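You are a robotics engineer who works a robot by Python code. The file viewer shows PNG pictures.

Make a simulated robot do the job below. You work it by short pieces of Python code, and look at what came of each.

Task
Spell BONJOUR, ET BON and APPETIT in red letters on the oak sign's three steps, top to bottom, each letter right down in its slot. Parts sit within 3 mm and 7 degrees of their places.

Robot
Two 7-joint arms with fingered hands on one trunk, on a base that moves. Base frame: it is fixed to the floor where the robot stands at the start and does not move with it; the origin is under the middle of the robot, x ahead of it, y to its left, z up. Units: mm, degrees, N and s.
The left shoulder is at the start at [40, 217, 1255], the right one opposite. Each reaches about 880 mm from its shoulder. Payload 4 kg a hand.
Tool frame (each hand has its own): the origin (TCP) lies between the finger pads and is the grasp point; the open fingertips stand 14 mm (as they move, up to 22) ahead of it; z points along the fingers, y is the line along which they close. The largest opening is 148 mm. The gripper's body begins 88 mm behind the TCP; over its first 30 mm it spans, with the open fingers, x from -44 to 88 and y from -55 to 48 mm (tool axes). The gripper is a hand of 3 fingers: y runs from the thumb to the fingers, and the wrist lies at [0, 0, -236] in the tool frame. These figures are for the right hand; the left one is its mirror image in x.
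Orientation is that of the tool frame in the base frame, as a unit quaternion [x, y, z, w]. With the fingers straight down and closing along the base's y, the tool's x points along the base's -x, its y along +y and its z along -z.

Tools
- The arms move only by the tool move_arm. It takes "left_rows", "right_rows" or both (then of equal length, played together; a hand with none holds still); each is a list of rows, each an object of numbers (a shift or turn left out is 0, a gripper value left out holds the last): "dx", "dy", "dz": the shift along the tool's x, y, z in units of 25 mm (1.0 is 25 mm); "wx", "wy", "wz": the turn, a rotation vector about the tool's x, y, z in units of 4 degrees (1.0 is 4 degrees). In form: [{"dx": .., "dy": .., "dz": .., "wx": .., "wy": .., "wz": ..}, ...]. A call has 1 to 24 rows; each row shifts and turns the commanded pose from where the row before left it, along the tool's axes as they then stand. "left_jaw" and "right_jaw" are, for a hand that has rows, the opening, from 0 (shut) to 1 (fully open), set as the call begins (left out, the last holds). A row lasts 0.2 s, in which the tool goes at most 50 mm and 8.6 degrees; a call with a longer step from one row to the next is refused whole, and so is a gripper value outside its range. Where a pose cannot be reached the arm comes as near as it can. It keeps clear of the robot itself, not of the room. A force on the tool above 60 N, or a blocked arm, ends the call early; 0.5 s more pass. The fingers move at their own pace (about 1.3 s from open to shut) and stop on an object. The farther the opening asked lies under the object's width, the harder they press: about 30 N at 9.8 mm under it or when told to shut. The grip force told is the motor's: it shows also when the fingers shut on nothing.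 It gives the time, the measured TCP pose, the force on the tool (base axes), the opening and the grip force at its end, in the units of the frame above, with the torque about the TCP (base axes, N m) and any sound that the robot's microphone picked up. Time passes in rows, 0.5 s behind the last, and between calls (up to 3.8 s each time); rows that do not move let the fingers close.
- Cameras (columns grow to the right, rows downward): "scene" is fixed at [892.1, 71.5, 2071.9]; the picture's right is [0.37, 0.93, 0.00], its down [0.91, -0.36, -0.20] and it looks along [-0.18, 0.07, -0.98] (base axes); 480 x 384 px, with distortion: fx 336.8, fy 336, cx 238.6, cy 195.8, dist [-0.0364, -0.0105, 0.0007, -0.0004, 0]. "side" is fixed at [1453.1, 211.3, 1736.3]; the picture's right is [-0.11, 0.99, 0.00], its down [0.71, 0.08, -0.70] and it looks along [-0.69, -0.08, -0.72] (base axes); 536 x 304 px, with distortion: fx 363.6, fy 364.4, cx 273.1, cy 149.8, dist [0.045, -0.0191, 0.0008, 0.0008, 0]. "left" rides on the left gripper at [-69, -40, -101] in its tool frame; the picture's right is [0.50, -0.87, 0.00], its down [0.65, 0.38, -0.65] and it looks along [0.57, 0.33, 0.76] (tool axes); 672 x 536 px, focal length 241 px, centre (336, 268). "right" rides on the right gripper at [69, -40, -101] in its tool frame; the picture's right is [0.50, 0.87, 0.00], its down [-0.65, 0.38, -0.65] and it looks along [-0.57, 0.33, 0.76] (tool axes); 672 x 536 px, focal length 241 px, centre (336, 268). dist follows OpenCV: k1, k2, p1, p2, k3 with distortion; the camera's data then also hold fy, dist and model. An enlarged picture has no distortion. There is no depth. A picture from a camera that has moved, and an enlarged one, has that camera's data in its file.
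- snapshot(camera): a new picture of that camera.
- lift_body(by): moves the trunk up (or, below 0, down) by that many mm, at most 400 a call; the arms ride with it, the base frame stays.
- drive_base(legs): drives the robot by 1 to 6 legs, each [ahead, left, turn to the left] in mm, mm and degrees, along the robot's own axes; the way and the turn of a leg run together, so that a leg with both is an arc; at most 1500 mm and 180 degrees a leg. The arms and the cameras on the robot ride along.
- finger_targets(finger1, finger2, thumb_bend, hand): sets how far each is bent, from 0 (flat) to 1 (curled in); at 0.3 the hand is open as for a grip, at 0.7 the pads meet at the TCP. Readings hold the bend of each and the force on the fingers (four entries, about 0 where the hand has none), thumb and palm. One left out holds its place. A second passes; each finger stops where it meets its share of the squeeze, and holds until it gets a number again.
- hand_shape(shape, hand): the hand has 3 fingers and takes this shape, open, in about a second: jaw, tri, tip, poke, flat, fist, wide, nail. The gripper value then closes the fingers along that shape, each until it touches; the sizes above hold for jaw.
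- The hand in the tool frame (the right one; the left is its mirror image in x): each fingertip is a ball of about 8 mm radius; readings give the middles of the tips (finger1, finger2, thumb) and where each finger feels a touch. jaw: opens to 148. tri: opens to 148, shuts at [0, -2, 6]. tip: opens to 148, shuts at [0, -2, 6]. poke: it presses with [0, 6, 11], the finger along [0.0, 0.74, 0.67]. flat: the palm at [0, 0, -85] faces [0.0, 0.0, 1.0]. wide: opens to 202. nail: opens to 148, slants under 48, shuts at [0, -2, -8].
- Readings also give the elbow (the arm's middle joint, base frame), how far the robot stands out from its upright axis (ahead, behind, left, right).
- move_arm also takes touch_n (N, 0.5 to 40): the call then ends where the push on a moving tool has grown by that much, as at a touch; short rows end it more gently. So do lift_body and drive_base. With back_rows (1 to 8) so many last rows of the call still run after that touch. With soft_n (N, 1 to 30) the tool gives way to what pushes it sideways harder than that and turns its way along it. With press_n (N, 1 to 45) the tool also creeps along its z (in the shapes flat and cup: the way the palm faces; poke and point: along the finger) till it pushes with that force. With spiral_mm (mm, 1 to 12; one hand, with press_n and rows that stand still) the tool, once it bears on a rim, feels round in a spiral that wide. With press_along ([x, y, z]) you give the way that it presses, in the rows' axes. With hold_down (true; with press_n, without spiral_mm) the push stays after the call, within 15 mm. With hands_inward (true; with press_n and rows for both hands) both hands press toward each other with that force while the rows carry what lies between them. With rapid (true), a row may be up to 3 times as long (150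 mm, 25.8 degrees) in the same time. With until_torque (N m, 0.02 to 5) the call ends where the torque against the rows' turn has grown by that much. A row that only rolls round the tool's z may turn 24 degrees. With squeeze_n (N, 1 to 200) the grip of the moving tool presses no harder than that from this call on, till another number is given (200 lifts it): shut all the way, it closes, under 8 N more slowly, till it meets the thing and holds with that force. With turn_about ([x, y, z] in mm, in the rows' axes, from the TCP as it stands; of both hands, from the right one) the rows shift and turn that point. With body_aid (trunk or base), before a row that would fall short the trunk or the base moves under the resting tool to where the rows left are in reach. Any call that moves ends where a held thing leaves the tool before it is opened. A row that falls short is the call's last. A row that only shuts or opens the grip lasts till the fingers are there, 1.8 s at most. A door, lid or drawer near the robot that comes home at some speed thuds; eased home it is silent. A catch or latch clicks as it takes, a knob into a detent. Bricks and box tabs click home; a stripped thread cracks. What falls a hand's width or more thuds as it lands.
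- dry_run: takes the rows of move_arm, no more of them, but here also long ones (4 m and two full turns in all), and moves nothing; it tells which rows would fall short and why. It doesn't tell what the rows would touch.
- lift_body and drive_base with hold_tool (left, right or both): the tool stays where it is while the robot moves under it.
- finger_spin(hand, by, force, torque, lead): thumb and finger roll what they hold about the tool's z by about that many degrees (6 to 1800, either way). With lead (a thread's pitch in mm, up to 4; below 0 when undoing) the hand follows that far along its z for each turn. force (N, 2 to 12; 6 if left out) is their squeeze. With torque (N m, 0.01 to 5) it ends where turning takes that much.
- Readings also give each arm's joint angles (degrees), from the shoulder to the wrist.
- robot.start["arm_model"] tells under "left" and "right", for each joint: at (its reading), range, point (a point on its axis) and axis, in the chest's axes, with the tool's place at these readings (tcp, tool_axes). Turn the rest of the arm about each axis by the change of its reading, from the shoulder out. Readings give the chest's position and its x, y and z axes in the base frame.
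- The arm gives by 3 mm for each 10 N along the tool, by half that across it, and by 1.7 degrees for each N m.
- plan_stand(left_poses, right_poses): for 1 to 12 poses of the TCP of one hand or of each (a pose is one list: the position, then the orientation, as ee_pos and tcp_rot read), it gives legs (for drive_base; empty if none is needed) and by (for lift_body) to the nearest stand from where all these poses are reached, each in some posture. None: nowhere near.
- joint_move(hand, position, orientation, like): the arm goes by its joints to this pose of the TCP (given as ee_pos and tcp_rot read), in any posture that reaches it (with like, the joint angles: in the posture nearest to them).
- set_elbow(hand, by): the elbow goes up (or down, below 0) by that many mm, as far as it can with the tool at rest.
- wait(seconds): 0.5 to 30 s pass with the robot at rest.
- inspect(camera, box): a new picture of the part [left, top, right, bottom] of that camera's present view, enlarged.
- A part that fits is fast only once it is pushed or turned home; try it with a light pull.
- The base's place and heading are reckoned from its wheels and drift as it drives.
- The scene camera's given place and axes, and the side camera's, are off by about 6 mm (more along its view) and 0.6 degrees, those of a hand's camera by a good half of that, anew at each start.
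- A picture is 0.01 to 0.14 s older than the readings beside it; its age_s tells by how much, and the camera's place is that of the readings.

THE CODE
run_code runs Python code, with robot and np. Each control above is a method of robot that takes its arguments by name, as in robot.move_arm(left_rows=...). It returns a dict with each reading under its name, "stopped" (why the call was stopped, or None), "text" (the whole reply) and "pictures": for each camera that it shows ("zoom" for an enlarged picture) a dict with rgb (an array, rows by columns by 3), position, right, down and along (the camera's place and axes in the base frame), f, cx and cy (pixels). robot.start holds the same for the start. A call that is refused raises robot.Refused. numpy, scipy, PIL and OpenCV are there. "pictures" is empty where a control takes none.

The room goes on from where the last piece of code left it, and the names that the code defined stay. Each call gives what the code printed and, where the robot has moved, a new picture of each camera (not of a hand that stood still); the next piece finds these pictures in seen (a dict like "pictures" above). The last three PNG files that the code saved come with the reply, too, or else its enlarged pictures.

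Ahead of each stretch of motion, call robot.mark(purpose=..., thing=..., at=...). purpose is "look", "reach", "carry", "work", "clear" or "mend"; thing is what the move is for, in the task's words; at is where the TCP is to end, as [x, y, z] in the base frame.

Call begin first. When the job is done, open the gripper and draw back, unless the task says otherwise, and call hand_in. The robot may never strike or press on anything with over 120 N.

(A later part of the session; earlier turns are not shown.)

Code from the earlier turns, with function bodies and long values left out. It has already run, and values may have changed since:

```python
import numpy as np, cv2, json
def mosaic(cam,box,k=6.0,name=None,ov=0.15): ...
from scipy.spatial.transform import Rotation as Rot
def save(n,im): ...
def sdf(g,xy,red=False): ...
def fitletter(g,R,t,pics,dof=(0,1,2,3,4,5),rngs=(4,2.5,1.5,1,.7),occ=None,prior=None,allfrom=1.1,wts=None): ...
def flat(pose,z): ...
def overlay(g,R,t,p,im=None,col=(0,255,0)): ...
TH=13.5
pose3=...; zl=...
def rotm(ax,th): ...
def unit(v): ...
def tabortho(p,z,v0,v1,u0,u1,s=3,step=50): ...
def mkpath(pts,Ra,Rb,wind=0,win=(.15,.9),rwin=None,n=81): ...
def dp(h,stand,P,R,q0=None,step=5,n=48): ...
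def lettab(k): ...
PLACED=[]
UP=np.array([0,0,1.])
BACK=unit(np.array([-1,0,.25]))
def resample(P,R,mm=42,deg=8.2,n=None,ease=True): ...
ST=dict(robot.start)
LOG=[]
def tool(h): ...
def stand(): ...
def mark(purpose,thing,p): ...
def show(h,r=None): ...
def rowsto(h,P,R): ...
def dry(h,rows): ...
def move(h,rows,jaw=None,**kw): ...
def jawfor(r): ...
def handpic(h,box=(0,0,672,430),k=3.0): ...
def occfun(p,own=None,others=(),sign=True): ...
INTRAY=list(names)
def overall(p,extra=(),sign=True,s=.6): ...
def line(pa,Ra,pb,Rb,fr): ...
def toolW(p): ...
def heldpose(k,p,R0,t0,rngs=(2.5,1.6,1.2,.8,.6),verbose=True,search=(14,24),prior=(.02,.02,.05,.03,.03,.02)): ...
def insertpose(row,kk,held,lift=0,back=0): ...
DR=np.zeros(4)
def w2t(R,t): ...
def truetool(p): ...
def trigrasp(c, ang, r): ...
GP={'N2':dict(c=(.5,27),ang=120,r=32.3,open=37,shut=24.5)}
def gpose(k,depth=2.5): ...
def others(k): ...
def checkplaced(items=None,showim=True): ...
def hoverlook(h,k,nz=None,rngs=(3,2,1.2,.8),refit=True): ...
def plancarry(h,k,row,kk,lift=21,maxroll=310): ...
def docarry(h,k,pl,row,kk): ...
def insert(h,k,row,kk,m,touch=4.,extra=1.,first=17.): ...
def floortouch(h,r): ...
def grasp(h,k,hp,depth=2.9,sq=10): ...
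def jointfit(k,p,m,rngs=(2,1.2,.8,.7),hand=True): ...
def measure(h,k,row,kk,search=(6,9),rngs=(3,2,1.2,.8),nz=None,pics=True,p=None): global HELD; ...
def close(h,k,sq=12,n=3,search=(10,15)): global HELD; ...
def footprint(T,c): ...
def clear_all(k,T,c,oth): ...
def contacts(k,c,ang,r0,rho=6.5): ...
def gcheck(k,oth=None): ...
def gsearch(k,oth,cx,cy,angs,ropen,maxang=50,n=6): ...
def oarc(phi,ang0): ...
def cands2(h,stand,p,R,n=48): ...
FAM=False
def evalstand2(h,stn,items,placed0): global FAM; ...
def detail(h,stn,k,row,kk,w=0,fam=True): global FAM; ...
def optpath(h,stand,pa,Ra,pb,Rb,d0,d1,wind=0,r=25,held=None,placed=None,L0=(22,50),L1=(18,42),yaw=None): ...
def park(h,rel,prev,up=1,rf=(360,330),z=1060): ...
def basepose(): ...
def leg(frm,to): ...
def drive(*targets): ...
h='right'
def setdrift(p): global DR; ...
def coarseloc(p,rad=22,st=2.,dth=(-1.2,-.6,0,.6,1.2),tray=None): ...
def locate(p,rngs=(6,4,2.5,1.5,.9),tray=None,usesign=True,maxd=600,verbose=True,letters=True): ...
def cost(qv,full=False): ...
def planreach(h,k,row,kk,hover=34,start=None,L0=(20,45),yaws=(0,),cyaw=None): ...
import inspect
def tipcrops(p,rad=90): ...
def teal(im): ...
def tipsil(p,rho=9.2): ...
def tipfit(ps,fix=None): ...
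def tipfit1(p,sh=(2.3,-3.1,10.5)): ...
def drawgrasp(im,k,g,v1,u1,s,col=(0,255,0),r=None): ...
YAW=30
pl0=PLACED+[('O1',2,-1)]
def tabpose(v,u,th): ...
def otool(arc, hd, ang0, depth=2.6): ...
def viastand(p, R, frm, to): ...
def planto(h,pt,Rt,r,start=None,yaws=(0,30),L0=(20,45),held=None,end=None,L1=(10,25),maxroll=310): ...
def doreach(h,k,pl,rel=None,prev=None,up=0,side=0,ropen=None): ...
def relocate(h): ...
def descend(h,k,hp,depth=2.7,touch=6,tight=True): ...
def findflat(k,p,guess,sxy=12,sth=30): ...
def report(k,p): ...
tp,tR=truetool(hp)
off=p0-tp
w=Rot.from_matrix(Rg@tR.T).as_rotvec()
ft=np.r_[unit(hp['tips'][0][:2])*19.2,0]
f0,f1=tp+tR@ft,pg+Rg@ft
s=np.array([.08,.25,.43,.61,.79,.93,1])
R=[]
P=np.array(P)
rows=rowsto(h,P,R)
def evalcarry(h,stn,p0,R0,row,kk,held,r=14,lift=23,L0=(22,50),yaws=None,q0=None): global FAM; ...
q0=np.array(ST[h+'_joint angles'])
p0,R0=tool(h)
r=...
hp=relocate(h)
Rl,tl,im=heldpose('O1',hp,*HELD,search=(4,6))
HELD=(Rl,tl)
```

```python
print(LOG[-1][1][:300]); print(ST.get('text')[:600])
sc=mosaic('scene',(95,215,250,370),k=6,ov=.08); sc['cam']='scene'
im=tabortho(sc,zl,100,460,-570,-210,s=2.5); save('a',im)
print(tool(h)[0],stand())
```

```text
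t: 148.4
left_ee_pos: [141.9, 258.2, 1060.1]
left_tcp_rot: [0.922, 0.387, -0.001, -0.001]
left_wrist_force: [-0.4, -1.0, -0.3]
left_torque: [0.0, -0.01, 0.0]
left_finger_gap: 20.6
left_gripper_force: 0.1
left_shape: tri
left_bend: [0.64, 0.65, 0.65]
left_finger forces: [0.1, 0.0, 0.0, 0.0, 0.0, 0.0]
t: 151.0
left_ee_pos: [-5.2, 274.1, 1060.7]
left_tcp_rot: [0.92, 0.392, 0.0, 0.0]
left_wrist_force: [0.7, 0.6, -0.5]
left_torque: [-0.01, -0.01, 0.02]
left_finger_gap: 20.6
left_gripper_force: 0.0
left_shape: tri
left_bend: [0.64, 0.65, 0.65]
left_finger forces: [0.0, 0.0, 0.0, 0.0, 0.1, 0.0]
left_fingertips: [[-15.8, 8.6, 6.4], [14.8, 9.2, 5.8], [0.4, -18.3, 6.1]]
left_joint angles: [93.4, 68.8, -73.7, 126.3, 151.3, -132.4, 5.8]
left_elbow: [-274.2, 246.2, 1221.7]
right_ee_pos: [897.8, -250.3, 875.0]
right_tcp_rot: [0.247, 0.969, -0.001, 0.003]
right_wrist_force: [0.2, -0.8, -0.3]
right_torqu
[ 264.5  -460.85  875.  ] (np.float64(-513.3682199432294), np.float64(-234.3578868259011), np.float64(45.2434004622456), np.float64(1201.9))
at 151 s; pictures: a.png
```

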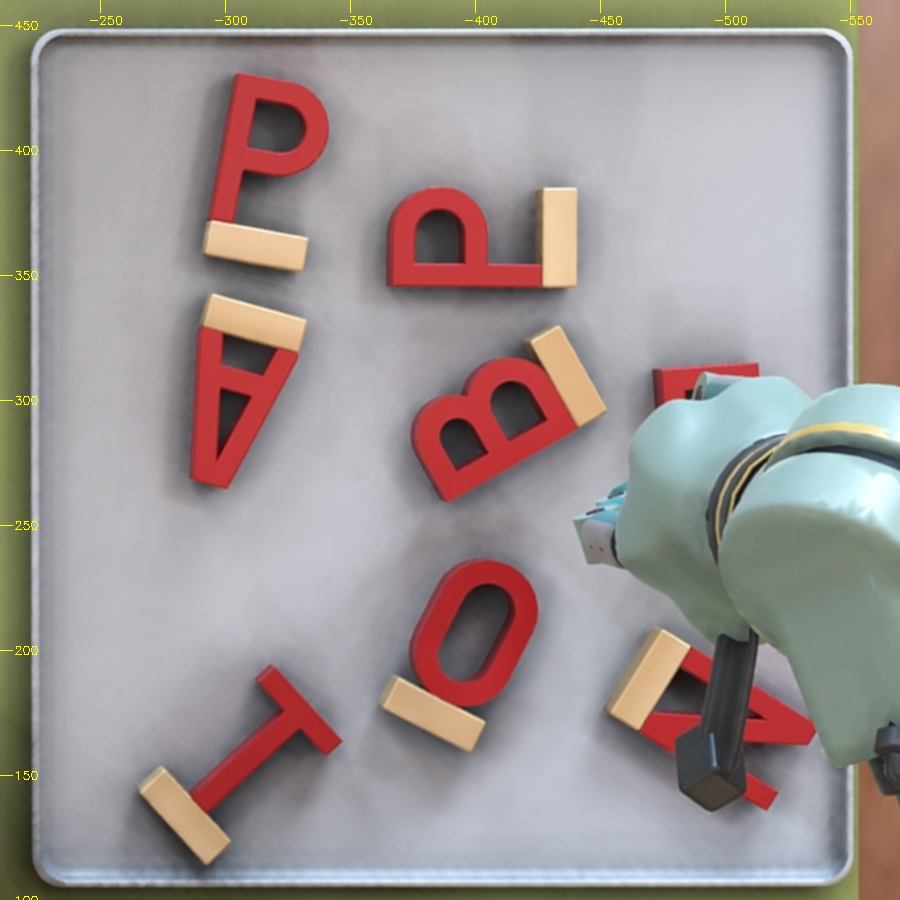

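```python
MISHAPS=['O1 slipped from fingers during drive, fell ~55 mm back into right tray']
pose3['O1']=findflat('O1',hp,[tabpose(181,-387,-118),tabpose(181,-387,-114),tabpose(183,-386,-122)]); INTRAY.append('O1')
locate(hp,(2,1.2,.8)); R_,t_,inf=fitletter('O',*flat(pose3['O1'],zl),[hp,sc],dof=(0,1,2,3,4,5),rngs=(1.5,1,.8),occ=None,prior=[.1]*6); print(inf['n'],inf['x'].round(2),inf['med'])
report('O1',hp); GP['O1']=dict(c=(0,57.4),ang=60,r=14.6,open=18.4,shut=8); gcheck('O1')
evalstand2('right',stand(),[('O1',2,-1)],PLACED); GP['O1']['ang']=-60; evalstand2('right',stand(),[('O1',2,-1)],PLACED); GP['O1']['ang']=60
for hh,t_ in LOG:
    if hh=='left' and t_ and 'left_touch' in t_:
        L_=dict(l.split(': ',1) for l in t_.split('\n') if ': ' in l); print(L_['t'],L_['left_ee_pos'],L_['left_gripper_force'],L_['left_fingertips'],L_['left_finger forces'])
```

```text
[276] 0.1
locate [ 0.24 -0.98  0.75 -0.12 -0.1  -0.09] med 0.126 [('P1', 77), ('A', 285), ('P2', 87), ('B1', 176), ('F', 135), ('N1', 284), ('O1', 277)] 0
[276, 391] [ 0.07  0.03  0.22  0.02  0.04 -0.07] 0.11739970444047446
O1 at [ 180.2 -386.8  816.8] heading -27.0 tips in letter [[23.5, 104.9, 51.0], [26.6, 115.7, 51.6], [34.8, 106.8, 51.3]] tcp [ 27.8 108.7  57.1]
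O1 open tips [[15.9, 66.6], [0.0, 39.0], [-15.9, 66.6]] own [2.9 3.1 2.9] tray [36.1 38.8  5. ] contacts [[11.0, 64.0, 13.0, 37.0], [0.0, 45.0, 13.0, 0.0], [-11.0, 64.0, 13.0, 37.0]]
(np.float64(-513.3682199432294), np.float64(-234.3578868259011), np.float64(45.2434004622456), np.float64(1201.9)) O1: m9 j27 roll-26 q7 -30>-1
(np.float64(-513.3682199432294), np.float64(-234.3578868259011), np.float64(45.2434004622456), np.float64(1201.9)) O1: m9 j27 roll-26 q7 -150>-121
12.1 [469.1, 475.4, 819.4] 11.6 [[-17.0, 10.2, 2.2], [20.1, 13.8, 3.7], [0.0, -26.2, 3.8]] [4.8, 7.9, 0.0, 0.0, 9.2, 0.0]
14.1 [468.2, 476.3, 976.0] 8.4 [[-16.9, 9.1, 3.3], [22.0, 11.6, 5.7], [-0.3, -25.9, 5.1]] [0.9, 7.5, 0.0, 0.1, 8.3, 0.1]
18.8 [622.0, 163.2, 1143.6] 7.3 [[-17.1, 10.5, 2.8], [22.7, 12.6, 5.3], [-0.3, -25.9, 5.1]] [1.1, 5.4, 0.1, 0.1, 6.4, 0.0]
23.4 [633.7, 318.2, 1060.9] 8.5 [[-16.8, 10.2, 1.5], [21.8, 11.8, 5.3], [0.1, -24.7, 5.1]] [1.2, 7.0, 0.0, 0.0, 8.4, 0.0]
24.6 [634.7, 317.8, 1026.3] 8.1 [[-16.7, 8.8, 2.4], [20.6, 12.8, 5.8], [0.1, -24.7, 5.1]] [1.7, 6.2, 0.0, 0.0, 7.5, 0.1]
29.2 [632.9, 316.5, 1009.9] 11.6 [[-17.0, 9.1, 2.4], [20.6, 12.8, 5.8], [0.1, -24.7, 5.1]] [4.4, 9.0, 0.0, 0.1, 10.7, 0.0]
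36.5 [529.7, 551.4, 819.3] 0.0 [[-31.8, 18.9, 6.0], [31.9, 18.1, 6.2], [-0.5, -36.6, 6.4]] [0.1, 1.7, 0.0, 0.1, 0.0, 0.0]
37.8 [529.9, 550.9, 819.0] 9.1 [[-18.5, 9.6, 4.5], [25.9, 17.5, 6.9], [-0.1, -26.0, 5.4]] [4.1, 12.2, 0.0, 0.1, 8.7, 0.0]
41.2 [657.1, 212.1, 1007.4] 9.6 [[-18.3, 12.9, 4.2], [26.3, 14.6, 5.1], [-0.1, -26.0, 5.4]] [1.8, 11.4, 0.0, 0.0, 9.9, 0.0]
44.3 [657.1, 214.3, 991.7] 9.4 [[-20.4, 10.6, 4.9], [25.9, 16.1, 6.4], [-0.1, -26.0, 5.4]] [1.7, 10.6, 0.0, 0.0, 11.6, 0.0]
52.5 [553.0, 493.6, 821.0] 0.1 [[-16.9, 10.2, 6.0], [18.0, 9.7, 5.9], [1.2, -21.1, 4.8]] [0.0, 1.1, 0.0, 0.0, 0.0, 0.1]
53.8 [552.9, 493.8, 820.6] 9.4 [[-10.5, 7.4, 6.3], [7.7, 4.5, 7.2], [-0.1, -17.1, 5.8]] [0.2, 0.9, 0.0, 0.1, 1.0, 0.0]
54.4 [552.9, 493.8, 820.5] 18.0 [[-5.4, 5.3, 2.9], [4.9, 5.4, 3.7], [0.2, -14.5, 5.5]] [0.0, 0.0, 0.0, 0.0, 15.6, 0.0]
57.7 [547.9, 331.7, 959.4] 18.8 [[-5.4, 5.3, 2.9], [4.9, 5.4, 3.7], [0.2, -14.5, 5.5]] [0.0, 0.0, 0.1, 0.1, 15.7, 0.0]
61.8 [667.8, 156.9, 1024.9] 18.1 [[-5.4, 5.3, 2.9], [4.9, 5.4, 3.7], [0.2, -14.5, 5.5]] [0.0, 0.1, 0.0, 0.0, 15.7, 0.0]
65.4 [671.4, 160.7, 1006.6] 17.9 [[-5.4, 5.3, 2.9], [4.9, 5.4, 3.7], [0.2, -14.5, 5.5]] [0.1, 0.0, 0.0, 0.0, 16.3, 0.1]
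72.6 [442.7, 559.4, 819.2] 0.1 [[-15.8, 8.6, 5.9], [15.7, 9.4, 6.1], [-0.2, -18.2, 5.9]] [0.0, 0.0, 0.1, 0.0, 0.7, 0.0]
74.8 [443.2, 559.2, 819.3] 12.2 [[-13.1, 6.7, 5.8], [7.6, 2.9, 4.3], [0.1, -9.7, 3.0]] [14.5, 8.5, 0.1, 0.0, 7.2, 0.0]
79.2 [648.4, 265.7, 1041.1] 8.3 [[-13.1, 6.7, 5.8], [8.6, 5.8, 3.9], [0.5, -10.1, 3.8]] [10.4, 4.5, 0.0, 0.1, 5.6, 0.1]
83.2 [647.6, 272.5, 1023.3] 11.4 [[-11.0, 8.3, 5.3], [8.6, 5.8, 3.9], [-0.2, -10.3, 4.9]] [11.6, 6.4, 0.0, 0.0, 8.5, 0.0]
at 151 s; pictures: none, as the robot has not moved
```

```python
_mark=mark
PURP=None
def mark(purpose,thing,p): _mark(PURP or purpose,thing,p)
def approach(h,k,hp,depth=3.,above=17,ropen=None):
    # flowing move from anywhere over the tray to just above the grip pose
    pt,Rt=gpose(k,depth); Ra,ta=lettab(k); pg,Rg=ta+Ra@pt,Ra@Rt; tp,tR=truetool(hp); p0,R0=tool(h); pr,Rr=p0+(pg-tp),Rg@tR.T@R0
    an=np.degrees(Rot.from_matrix(Rr@R0.T).magnitude()); n=int(max(4,an/6.5+1.5,np.linalg.norm(pr-p0)/25+1)); s=np.linspace(0,1,n+1)[1:]; e=.45*(3*s**2-2*s**3)+.55*s
    P,R=line(p0,R0,pr+[0,0,above],Rr,e); P[:,2]=p0[2]+(pr[2]+above-p0[2])*s**1.8
    mark('reach','letter '+k[0],pr); r=move(h,rowsto(h,P,R),jawfor(ropen or GP[k]['open'])); print('err above',(tool(h)[0]-P[-1]).round(1)); return r
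PURP='mend'
r=approach(h,'O1',hp,3.,above=20); show(h,r); hp=hoverlook(h,'O1'); report('O1',hp)
```

```text
err above [0.6 1.9 0.7]
right t 153.0 stop None p [ 232.  -410.9  841.6] z [-0. -0. -1.] F [-0.4, -1.0, 0.5] gap 20.9 grip 0.0 ff [0.0, 0.0, 0.0, 0.0, 0.0, 0.0] 
   tips [[16.2, 9.0, 5.5], [-16.0, 8.3, 5.6], [-0.1, -17.1, 6.0]] r [18.5 18.  17.1] q [ 61.  76. -76.  64. 116. -89. -34.] elb [ -12. -532. 1153.]
    right joints allow a turn about the tool's z of : [210.0, -140.0]
locate [-1.27 -0.5  -0.61  0.11  0.02 -0.03] med 0.169 [('P1', 37), ('A', 250), ('P2', 140), ('B1', 126), ('F', 176), ('N1', 209), ('T1', 217), ('O1', 227)] 6
letter refit [229] [ 0.1  -0.08 -0.31] 0.16
true-read [-0.15 -1.56 -0.02] [-0.07  0.09  0.03]
O1 at [ 180.2 -386.7  816.8] heading -27.3 tips in letter [[-0.3, 39.2, 19.3], [-15.9, 67.4, 19.0], [14.1, 66.4, 18.8]] tcp [-0.7 57.7 24.8]
at 153 s; pictures: scene, right, side, a.png
```

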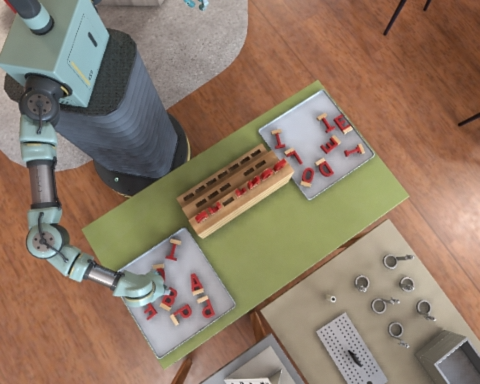

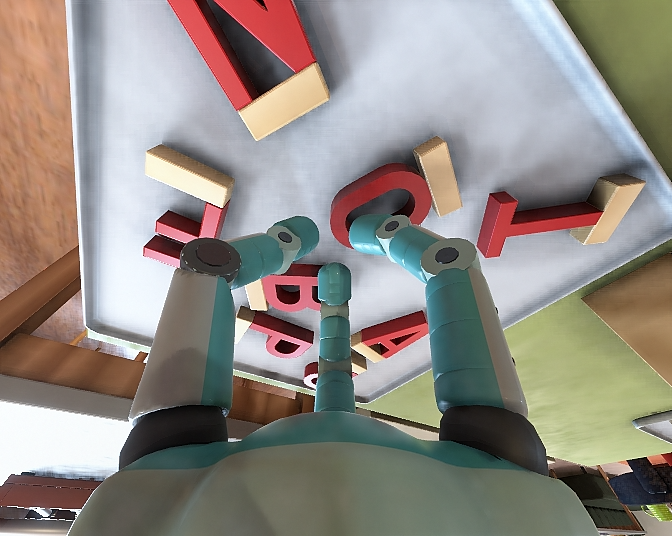

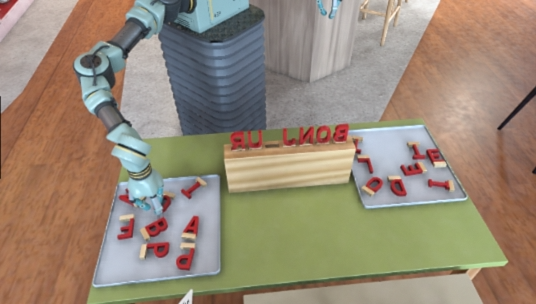

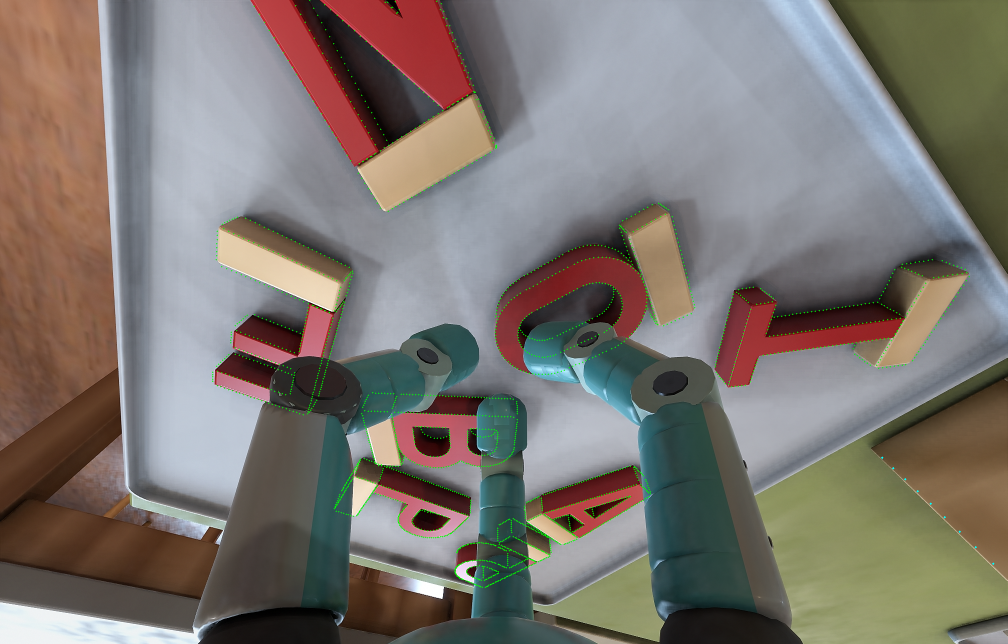

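```python
def godown(h,k,hp,zt=1.0,touch=2.5):
    pt,Rt=gpose(k,zt); Ra,ta=lettab(k); pg,Rg=ta+Ra@pt,Ra@Rt; tp,tR=truetool(hp); p0,R0=tool(h); pr,Rr=p0+(pg-tp),Rg@tR.T@R0
    mark('reach','letter '+k[0],pr); d=p0[2]-pr[2]; P,R=line(p0,R0,pr+[0,0,max(15.5,d*.7)],Rr,[.6,1]); z1=P[-1][2]-pr[2]
    zs=[z for z in z1-4.5*np.arange(1,9) if z>5.5]+[4,2.6,1.3,0]
    r=move(h,rowsto(h,np.vstack([P,[pr+[0,0,z] for z in zs]]),np.concatenate([R,[Rr]*len(zs)])),touch_n=touch); show(h,r)
    e=tool(h)[0]-pr; print('err',e.round(1),'TCP above face %.1f'%(zt+e[2])); return r,zt+e[2]
r,hz=godown(h,'O1',hp)
if hz<3.5: r=close(h,'O1',14)
```

```text
right t 156.0 stop stopped in row 8 (right hand): the force on the tool changed by as much as was asked; the commanded pose now lies on the row's line, as far along as the tool got p [ 230.7 -411.5  818.1] z [-0.  0. -1.] F [0.7, -0.4, -0.5] gap 22.2 grip 0.0 ff [0.1, 0.2, 0.0, 0.1, 0.0, 0.1] 
   tips [[15.2, 10.1, 6.3], [-16.0, 8.3, 5.6], [-0.1, -17.1, 6.0]] r [18.2 18.  17.1] q [ 58.  75. -76.  62. 115. -85. -37.] elb [ -13. -529. 1145.]
    right joints allow a turn about the tool's z of : [210.0, -130.0]
    stopped in row 8 (right hand) : the force on the tool changed by as much as was asked; the commanded pose now lies on the row's line, as far along as the tool got
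err [-0.7 -0.   0.3] TCP above face 1.3
right t 157.7 stop None p [ 231.6 -411.8  819.2] z [-0.  0. -1.] F [-0.5, 0.4, 1.0] gap 11.4 grip 13.9 ff [15.7, 10.5, 0.1, 0.1, 8.7, 0.1] 
   tips [[12.1, 7.5, 6.4], [-8.1, 1.6, 3.1], [-0.6, -9.5, 4.8]] r [14.2  8.3  9.5] q [ 58.  75. -76.  62. 116. -85. -37.] elb [ -12. -527. 1146.]
    left_mean force : [-0.03, -0.08, -0.01]
    right_mean force : [-0.23, 0.05, 0.45]
    right_touch : [[8.1, 4.4, 6.1], [-3.4, 2.6, 2.6], [2.5, -4.9, 4.3]]
    right joints allow a turn about the tool's z of : [210.0, -130.0]
held n [174] med 0.06 tips in letter [[-0.3, 42.4, -5.6], [-5.5, 62.9, -2.9], [7.9, 62.1, -4.8]] sdf [8.6 3.6 3.5] turn [ 1.8 -1.  -0.7]
touch in letter [[0.4, 47.5, -5.5], [-3.9, 58.4, -2.2], [5.5, 57.1, -4.1]]
at 158 s; pictures: scene, right, side, b.png
```

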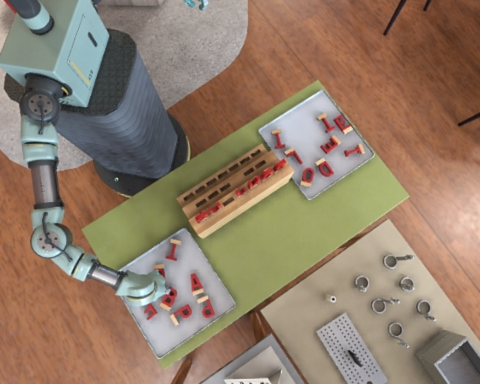

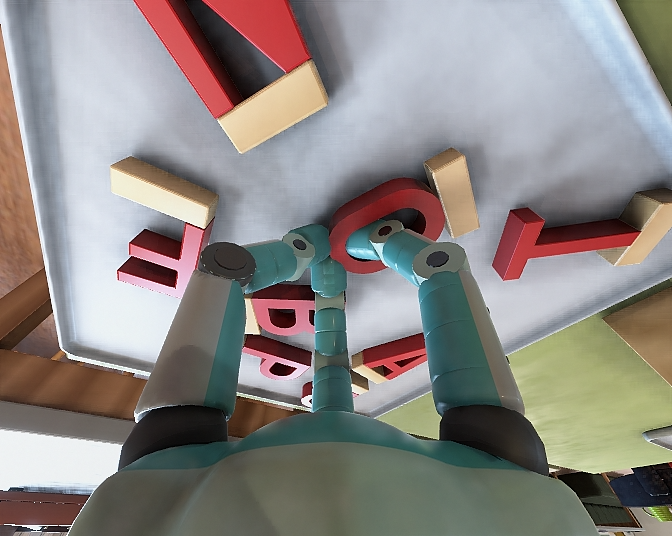

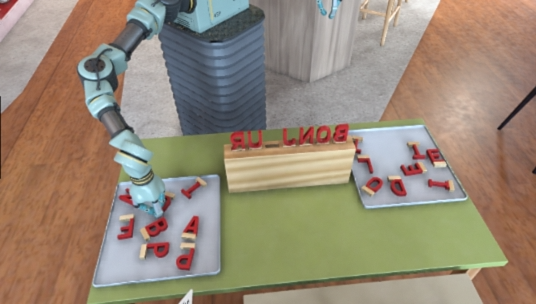

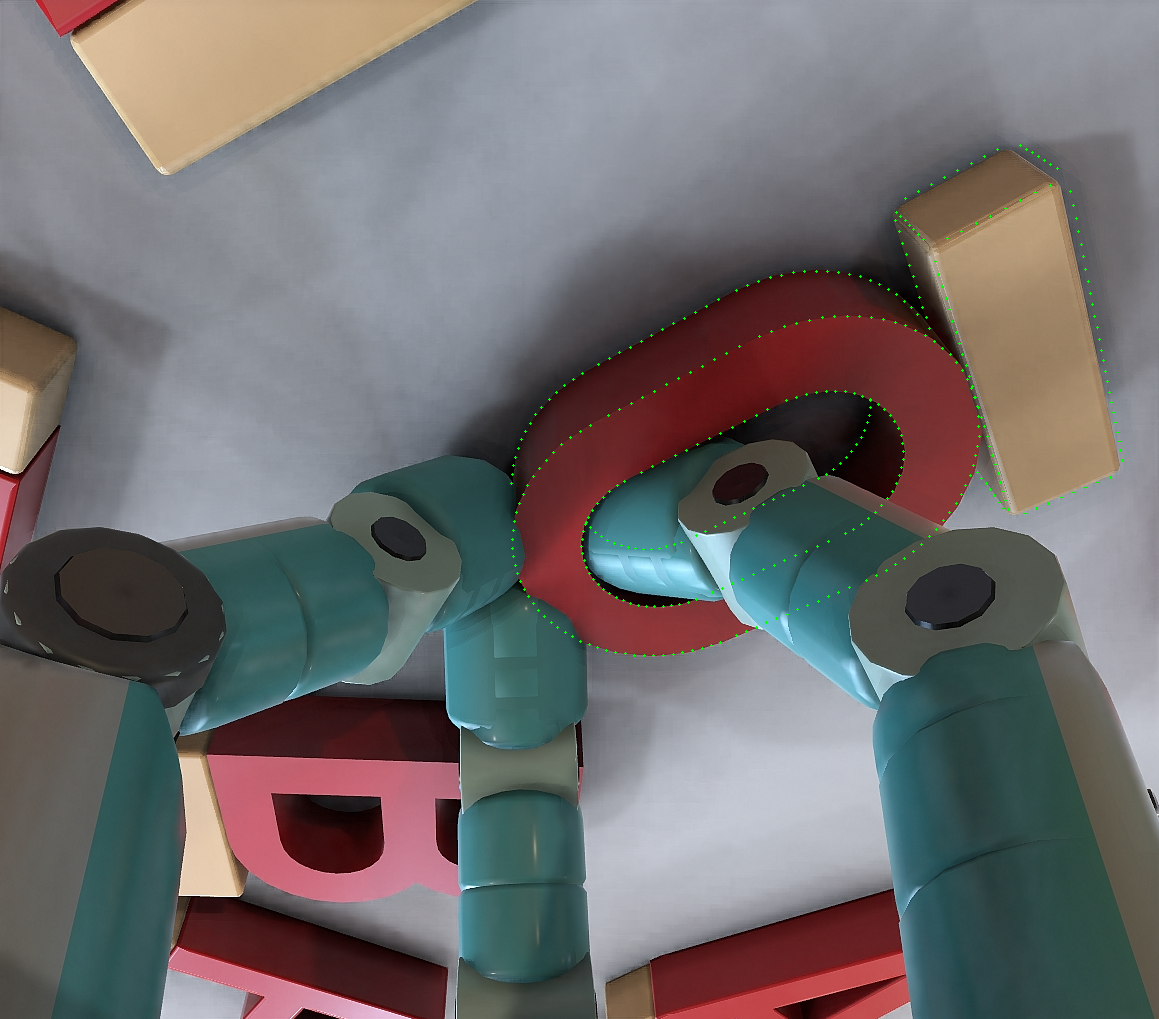

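```python
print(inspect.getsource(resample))
def planpivot(h,k,row,kk,lift=23,tilt=36,yaws=(30,15,0),rise=2.):
    Rl,tl=HELD; p0,R0=tool(h); Ra,ta=R0@Rl,p0+R0@tl; pv=ta+Ra@[0,-14,-TH]; ax=Ra[:,0]*[1,1,0]; ax=unit(ax); stn=stand(); q0=np.array(ST[h+'_joint angles'])
    an=np.array([3.5,10.5,18.7,27.2,35.7])*tilt/35.7; Ms=[rotm(ax,np.radians(a)) for a in an]
    P1=np.array([pv+M@(p0-pv)+[0,0,rise*(a/tilt)**2] for M,a in zip(Ms,an)]); R1=np.array([M@R0 for M in Ms])
    pb,Rb=insertpose(row,kk,HELD,lift=lift); r1=mkpath([P1[-1],pb],R1[-1],Rb,0,n=2)[2]; o=[]; rr=np.linalg.norm(np.array(ST[h+'_fingertips'])[:,:2],axis=1).max()
    for w in(-1,0,1):
        if abs(r1+360*w)>300: continue
        for yw in yaws:
            pl=optpath(h,stn,P1[-1],R1[-1],pb,Rb,unit(unit(P1[-1]-P1[-2])+[0,0,1.]),BACK,w,r=rr,held=(-Rl.T@tl,Rl.T),L0=(12,30),yaw=yw)
            d=dp(h,stn,np.vstack([P1,pl['P'][::10]]),np.concatenate([R1,pl['R'][::10]]),q0=q0,step=1)
            if d: o.append((d['cost']+2*abs(pl['roll']),pl,d,yw))
    o.sort(key=lambda x:x[0])
    for c,pl,d,yw in o:
        Pr,Rr=resample(pl['P'],pl['R']); P=np.vstack([P1,Pr]); R=np.concatenate([R1,Rr]); rows=rowsto(h,P,R); dr=dry(h,rows[:24])
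        print('cost %d yaw %d roll %d m %d jump %d viol %.0f n %d'%(c,yw,pl['roll'],d['m'],d['jump'],pl['viol'],len(rows)),d['q'][-1].round(),'dry',dr); print(' tilt',[int(np.degrees(np.arcsin((r_@Rl)[2,1]))) for r_ in R])
        if dr is None and d['jump']<60: return P,R
pp=planpivot(h,'O1',2,-1)
```

```text
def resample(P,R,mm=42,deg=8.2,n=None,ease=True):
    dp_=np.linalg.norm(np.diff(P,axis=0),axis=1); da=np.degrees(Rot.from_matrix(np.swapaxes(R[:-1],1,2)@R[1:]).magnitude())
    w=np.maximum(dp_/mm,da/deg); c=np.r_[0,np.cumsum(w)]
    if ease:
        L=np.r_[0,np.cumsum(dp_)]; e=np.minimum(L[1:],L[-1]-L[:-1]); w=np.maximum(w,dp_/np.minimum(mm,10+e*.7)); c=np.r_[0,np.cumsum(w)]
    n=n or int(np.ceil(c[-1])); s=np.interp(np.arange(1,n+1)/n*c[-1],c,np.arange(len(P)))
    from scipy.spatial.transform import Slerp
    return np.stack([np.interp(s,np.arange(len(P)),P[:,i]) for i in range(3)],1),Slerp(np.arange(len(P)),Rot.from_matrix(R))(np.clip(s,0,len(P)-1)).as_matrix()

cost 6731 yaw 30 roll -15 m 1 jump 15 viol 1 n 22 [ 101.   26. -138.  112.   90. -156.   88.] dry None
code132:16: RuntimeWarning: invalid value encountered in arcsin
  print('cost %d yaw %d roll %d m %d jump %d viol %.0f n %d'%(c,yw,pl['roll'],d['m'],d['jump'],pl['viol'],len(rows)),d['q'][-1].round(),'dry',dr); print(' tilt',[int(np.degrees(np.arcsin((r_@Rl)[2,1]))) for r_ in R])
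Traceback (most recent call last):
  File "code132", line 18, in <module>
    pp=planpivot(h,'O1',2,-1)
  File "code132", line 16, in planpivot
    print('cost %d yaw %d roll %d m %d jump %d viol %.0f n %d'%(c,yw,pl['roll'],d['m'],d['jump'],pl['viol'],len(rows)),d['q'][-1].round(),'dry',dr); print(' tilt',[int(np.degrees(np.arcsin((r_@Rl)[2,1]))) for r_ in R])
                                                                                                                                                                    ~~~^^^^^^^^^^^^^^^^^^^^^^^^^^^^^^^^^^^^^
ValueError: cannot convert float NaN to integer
at 158 s; pictures: scene, side
```

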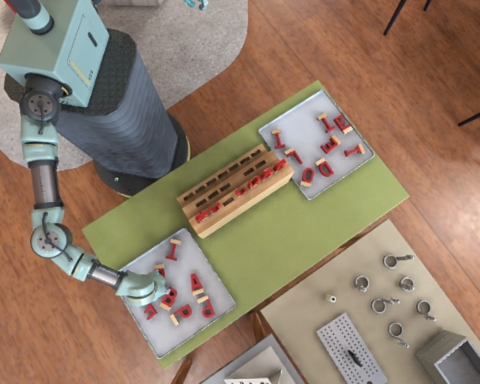

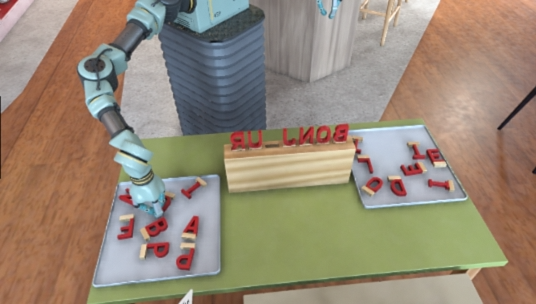

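```python
def planpivot(h,k,row,kk,lift=23,tilts=(36,27),yaws=(45,30),rise=2.,pyaws=(0,)):
    Rl,tl=HELD; p0,R0=tool(h); Ra,ta=R0@Rl,p0+R0@tl; pv=ta+Ra@[0,-14,-TH]; ax=unit(Ra[:,0]*[1,1,0]); stn=stand(); q0=np.array(ST[h+'_joint angles']); o=[]
    pb,Rb=insertpose(row,kk,HELD,lift=lift); rr=np.linalg.norm(np.array(ST[h+'_fingertips'])[:,:2],axis=1).max()
    for tilt in tilts:
      an=np.array([a for a in[3.5,10.5,18.7,27,35.4,43.8] if a<=tilt]); Ms=[rotm(ax,np.radians(a)) for a in an]
      P1=np.array([pv+M@(p0-pv)+[0,0,rise*(a/tilt)**2] for M,a in zip(Ms,an)]); R1=np.array([M@R0 for M in Ms]); r1=mkpath([P1[-1],pb],R1[-1],Rb,0,n=2)[2]
      for w in(-1,0,1):
        if abs(r1+360*w)>300: continue
        for yw in yaws:
            pl=optpath(h,stn,P1[-1],R1[-1],pb,Rb,unit(unit(P1[-1]-P1[-2])+[0,0,1.]),BACK,w,r=rr,held=(-Rl.T@tl,Rl.T),L0=(12,30),yaw=yw)
            d=dp(h,stn,np.vstack([P1,pl['P'][::10]]),np.concatenate([R1,pl['R'][::10]]),q0=q0,step=1)
            if d: o.append((d['cost']+2*abs(pl['roll']),pl,d,yw,tilt,P1,R1))
    o.sort(key=lambda x:x[0]); out=[]
    for c,pl,d,yw,tilt,P1,R1 in o:
        Pr,Rr=resample(pl['P'],pl['R']); P=np.vstack([P1,Pr]); R=np.concatenate([R1,Rr]); rows=rowsto(h,P,R); dr=dry(h,rows[:24]); ti=np.clip([(r_@Rl)[2,1] for r_ in R],-1,1)
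        print('cost %d tilt %d yaw %d roll %d m %d jump %d viol %.0f n %d'%(c,tilt,yw,pl['roll'],d['m'],d['jump'],pl['viol'],len(rows)),d['q'][-1].round(),'dry',dr,'exposure %.1f s'%(.2*np.sqrt(1-ti[len(P1):]**2).sum()))
        if dr is None and d['jump']<60: out.append((P,R,d))
    return out
pp=planpivot(h,'O1',2,-1); print(pp[0][2]['q'].round())
pl=plancarry(h,'O1',2,-1,lift=23); Pr,Rr=resample(pl['P'],pl['R']); ti=np.clip([(r_@HELD[0])[2,1] for r_ in Rr],-1,1); print(len(Pr),.2*np.sqrt(1-ti**2).sum())
```

```text
cost 5909 tilt 27 yaw 45 roll -18 m 13 jump 22 viol 1 n 23 [  41.   31.  -52.  112.    8. -131.   -3.] dry None exposure 2.3 s
cost 6718 tilt 36 yaw 30 roll -15 m 1 jump 15 viol 1 n 22 [ 101.   26. -138.  112.   90. -156.   88.] dry None exposure 2.0 s
cost 6866 tilt 27 yaw 30 roll -18 m 1 jump 16 viol 1 n 22 [ 101.   26. -138.  112.   90. -156.   88.] dry None exposure 2.2 s
cost 8251 tilt 36 yaw 45 roll -15 m 19 jump 22 viol 3 n 27 [  36.   27.  -44.  112.   -1. -124.  -13.] dry None exposure 1.5 s
[[  55.   75.  -72.   66.  110.  -84.  -33.]
 [  37.   76.  -49.   77.   98.  -88.  -22.]
 [  32.   78.  -45.   87.   87.  -88.  -12.]
 [  29.   80.  -45.   96.   78.  -90.   -0.]
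 [  16.   76.  -26.   96.   77.  -96.   -2.]
 [  15.   76.  -25.   97.   78.  -98.   -1.]
 [  15.   77.  -24.   99.   79. -100.   -1.]
 [  14.   77.  -22.  101.   81. -101.   -0.]
 [  13.   78.  -21.  104.   82. -103.    0.]
 [  13.   78.  -20.  108.   84. -105.   -0.]
 [  15.   79.  -20.  113.   86. -108.   -0.]
 [  20.   80.  -23.  118.   89. -110.   -1.]
 [  19.   75.  -16.  122.   94. -121.   -1.]
 [  23.   69.  -13.  126.  100. -133.    0.]
 [  31.   68.  -21.  128.  103. -135.    1.]
 [  40.   66.  -29.  130.  106. -136.    1.]
 [  49.   64.  -36.  130.  106. -136.    0.]
 [  56.   62.  -43.  129.  105. -135.   -1.]
 [  60.   59.  -48.  129.  102. -133.   -1.]
 [  56.   52.  -42.  128.  100. -141.    2.]
 [  57.   50.  -46.  129.   91. -140.    4.]
 [  57.   48.  -51.  131.   80. -142.   11.]
 [  51.   41.  -49.  131.   67. -151.   14.]
 [  44.   35.  -48.  128.   45. -149.    6.]
 [  43.   33.  -52.  124.   30. -147.    5.]
 [  42.   31.  -53.  119.   20. -143.    3.]
 [  42.   31.  -54.  116.   14. -140.    1.]
 [  41.   31.  -53.  114.   11. -136.   -1.]
 [  41.   31.  -52.  112.    8. -131.   -3.]]
carry roll -28 len 543 m 18 jump 20 viol 2 [  36.   27.  -44.  112.   -1. -124.  -13.] dry: None
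20 2.6779514850516843
at 158 s; pictures: scene, side
```

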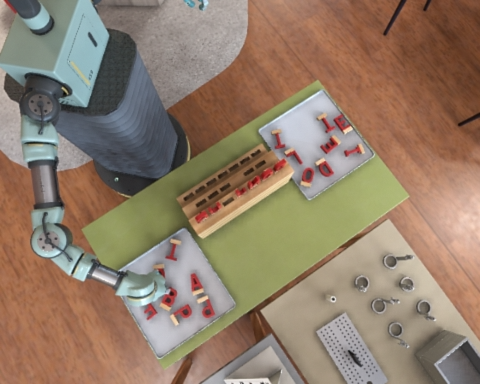

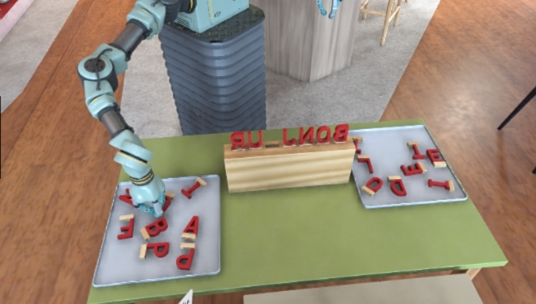

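```python
g2_=handpic(h,(0,0,672,536),3); g2_['dr']=DR.copy(); locate(g2_,(2.5,1.5,.9),tray=others('O1'))
R_,t_,inf=fitletter('O',*flat(pose3['O1'],zl),[g2_],rngs=(3,2,1.2,.8,.6),occ=occfun(g2_,'O1',[]),prior=[.02]*6); print(inf['n'],inf['x'].round(2),inf['med'])
tp,tR=truetool(g2_); Rt_,tt_=w2t(R_,t_); print('true TCP',tp,'read',tool(h)[0]); print('tips in letter',((g2_['tips']@tR.T+tp-tt_)@Rt_).round(1).tolist(),'tcp',((tp-tt_)@Rt_).round(1),'top end z',(tt_+Rt_@[0,57,0])[2]-zl,'foot z',(tt_+Rt_@[0,-14,0])[2]-zl)
print(ST['right_bend'],ST['right_finger forces'])
```

```text
locate [-1.22 -1.53 -0.9  -0.09  0.09 -0.05] med 0.211 [('P1', 28), ('A', 259), ('P2', 60), ('B1', 75), ('F', 188), ('N1', 191), ('T1', 207)] 5
[190] [ 0.3   0.66  0.77  2.38 -0.72 -1.13] 0.0783128404014127
true TCP [ 230.83 -413.49  819.  ] read [ 231.61 -411.78  819.2 ]
tips in letter [[-0.3, 42.4, -5.4], [-5.7, 62.8, -3.0], [7.6, 62.1, -4.9]] tcp [-0.1 56.9  0.3] top end z 1.8856269374294925 foot z -1.0752576472614237
[0.67, 0.71, 0.67] [15.7, 10.5, 0.1, 0.1, 8.7, 0.1]
at 158 s; pictures: 937_zoom.png, 938_zoom.png, 939_zoom.png
```

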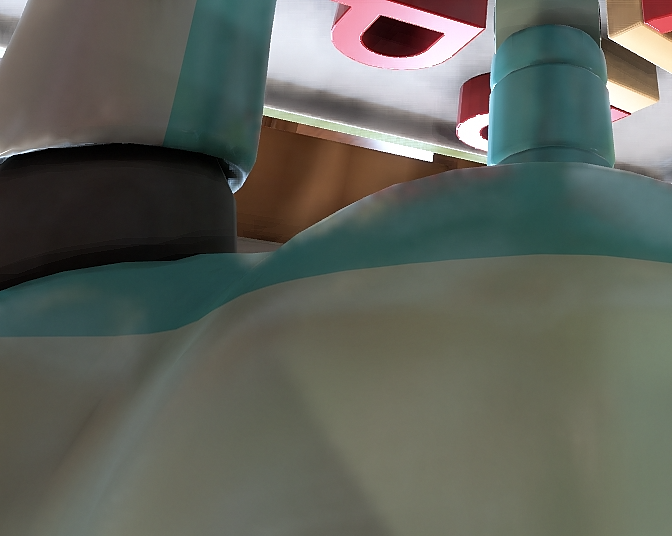

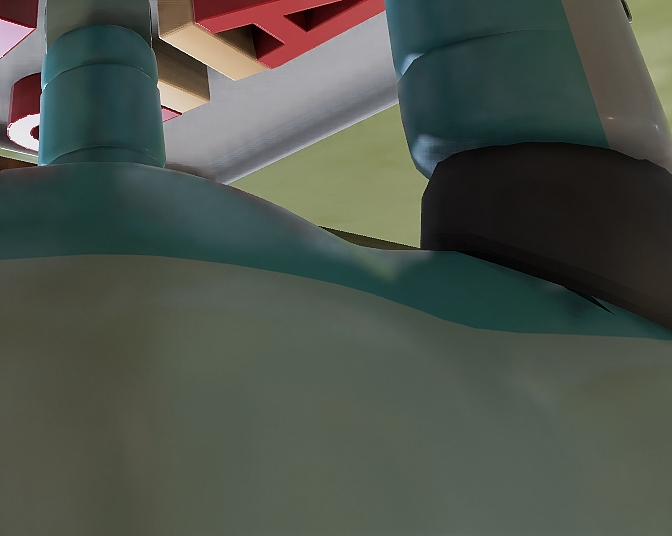

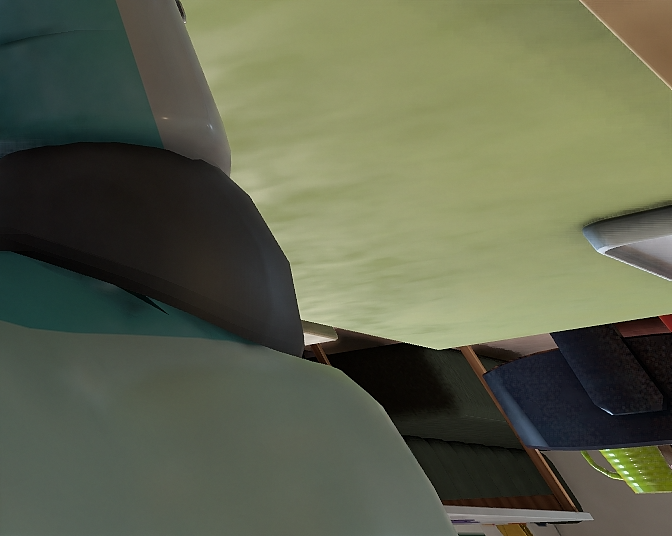

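```python
p0,R0=tool(h); mark('carry','letter O',insertpose(2,-1,HELD,lift=2)[0])
r=move(h,rowsto(h,np.array([p0+[0,0,z] for z in(4,10,14)]),[R0]*3),squeeze_n=9); show(h,r)
def heldnow(k,search=(4,6)):
    global HELD
    g=handpic(h,(200,110,490,365),4); g['dr']=DR.copy(); Rl,tl,im=heldpose(k,g,*HELD,search=search,prior=(.03,.03,.1,.1,.1,.03)); HELD=(Rl,tl); save('b',im); print('tcp in letter',(-Rl.T@tl).round(1),'letter z in tool',Rl[:,2].round(3))
heldnow('O1')
```

```text
right t 159.0 stop None p [ 231.3 -412.   832.6] z [-0.  0. -1.] F [0.3, -0.2, -0.5] gap 11.5 grip 6.0 ff [7.7, 3.1, 0.0, 0.0, 4.6, 0.1] 
   tips [[15.3, 7.3, 6.6], [-7.5, 4.9, 3.5], [0.2, -11.6, 4.1]] r [17.   9.  11.6] q [ 60.  76. -75.  63. 116. -87. -36.] elb [ -13. -531. 1148.]
    right_touch : [[10.0, 3.3, 5.7], [-1.6, 5.4, 4.5], [4.5, -7.7, 5.1]]
    right joints allow a turn about the tool's z of : [210.0, -140.0]
held n [134] med 0.14 tips in letter [[-2.6, 41.8, -4.5], [-9.2, 63.3, 0.7], [9.0, 62.2, 1.6]] sdf [7.8 5.1 4. ] turn [-9.2  5.6  9. ]
tcp in letter [-2.2 57.7  4.2] letter z in tool [-0.08 -0.13 -0.99]
at 159 s; pictures: scene, right, side, b.png
```

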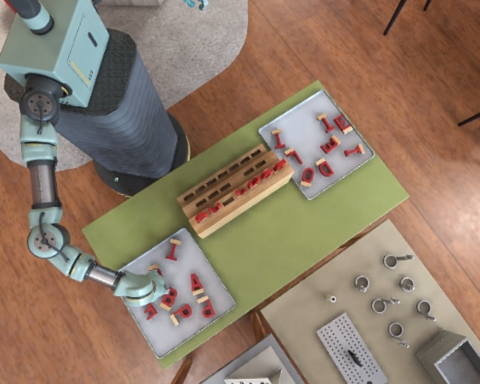

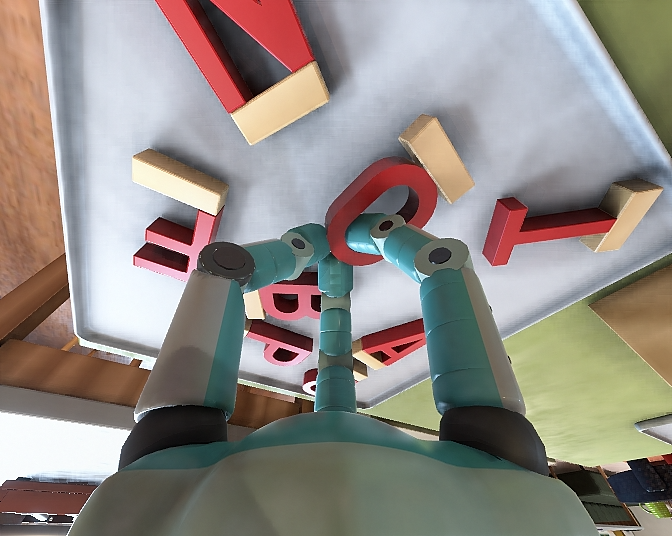

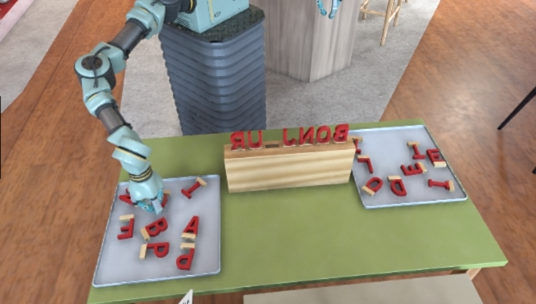

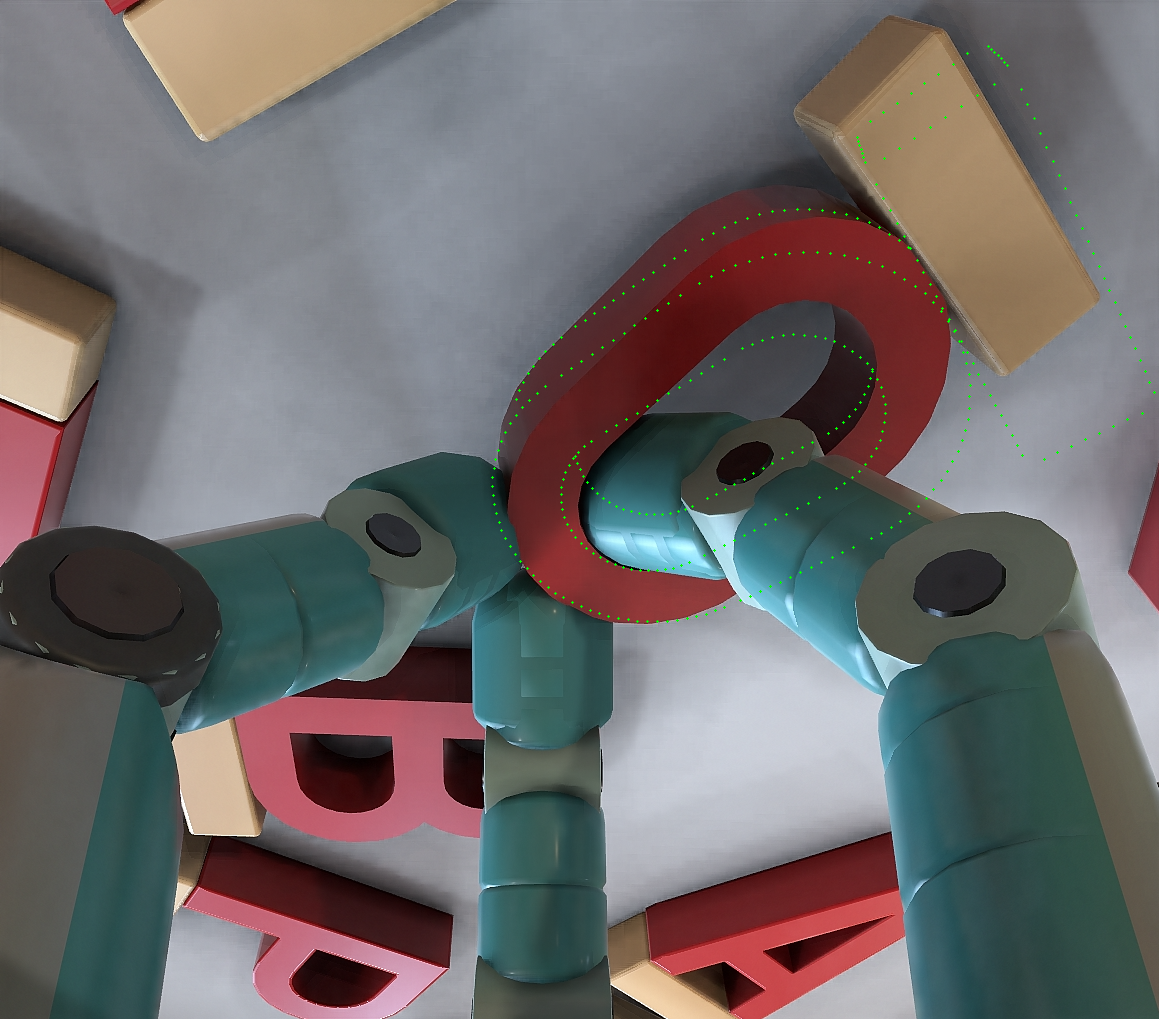

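```python
def widefit(k,base,p=None,rz=(-30,-20,-10,0,10,20,30),rx=(-10,0,10,20),ry=(0,),piv=(0,45,-4)):
    global HELD
    if p is None: p=handpic(h,(200,90,500,365),4); p['dr']=DR.copy()
    res=[]; piv=np.array(piv,float)
    for a in rz:
        for b in rx:
          for c in ry:
            R0_=base[0]@Rot.from_rotvec(np.radians([b,c,a])).as_matrix(); t0=base[1]+base[0]@piv-R0_@piv; tp,tR=toolW(p); q=dict(p); q['nz']=np.zeros(6)
            try: R_,t_,inf=fitletter(k[0],tR@R0_,tp+tR@t0,[q],rngs=(5,3.5,2.5,1.6,1.2,.8,.6),occ=occfun(q,None,(),False),prior=(.03,.03,.05,.03,.03,.02))
            except Exception as e: continue
            res.append((sum(inf['n'])*np.exp(-4*inf['med']),tR.T@R_,tR.T@(t_-tp),inf,R_,t_))
    res.sort(key=lambda x:-x[0]); _,Rl,tl,inf,R_,t_=res[0]; HELD=(Rl,tl); T=(p['tips']-tl)@Rl
    print([round(x[0]) for x in res[:6]],inf['n'],round(inf['med'],2),'turn',np.degrees(Rot.from_matrix(base[0].T@Rl).as_rotvec()).round(1),'tips in letter',T.round(1).tolist(),sdf(k[0],T[:,:2]).round(1),'tcp',(-Rl.T@tl).round(1))
    im=p['rgb'].copy(); overlay(k[0],R_,t_,q,im); save('b',im); return p
pt,Rt=gpose('O1',1.); NOM=(Rt.T,-Rt.T@pt); gw=widefit('O1',NOM)
p0,R0=tool(h); print('foot corners z',[((p0+R0@(HELD[1]+HELD[0]@[x,-14,-TH]))[2]-(zl-TH)).round(1) for x in(-20,20)])
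```

```text
[151, 151, 151, 148, 148, 145] [188] 0.05 turn [ 8.  -2.6 13.4] tips in letter [[-1.7, 42.5, -4.1], [-5.8, 65.3, -3.8], [12.2, 62.5, -5.1]] [7.9 6.  5.6] tcp [ 1.3 60.   0. ]
foot corners z [np.float64(5.0), np.float64(7.4)]
at 159 s; pictures: b.png
```

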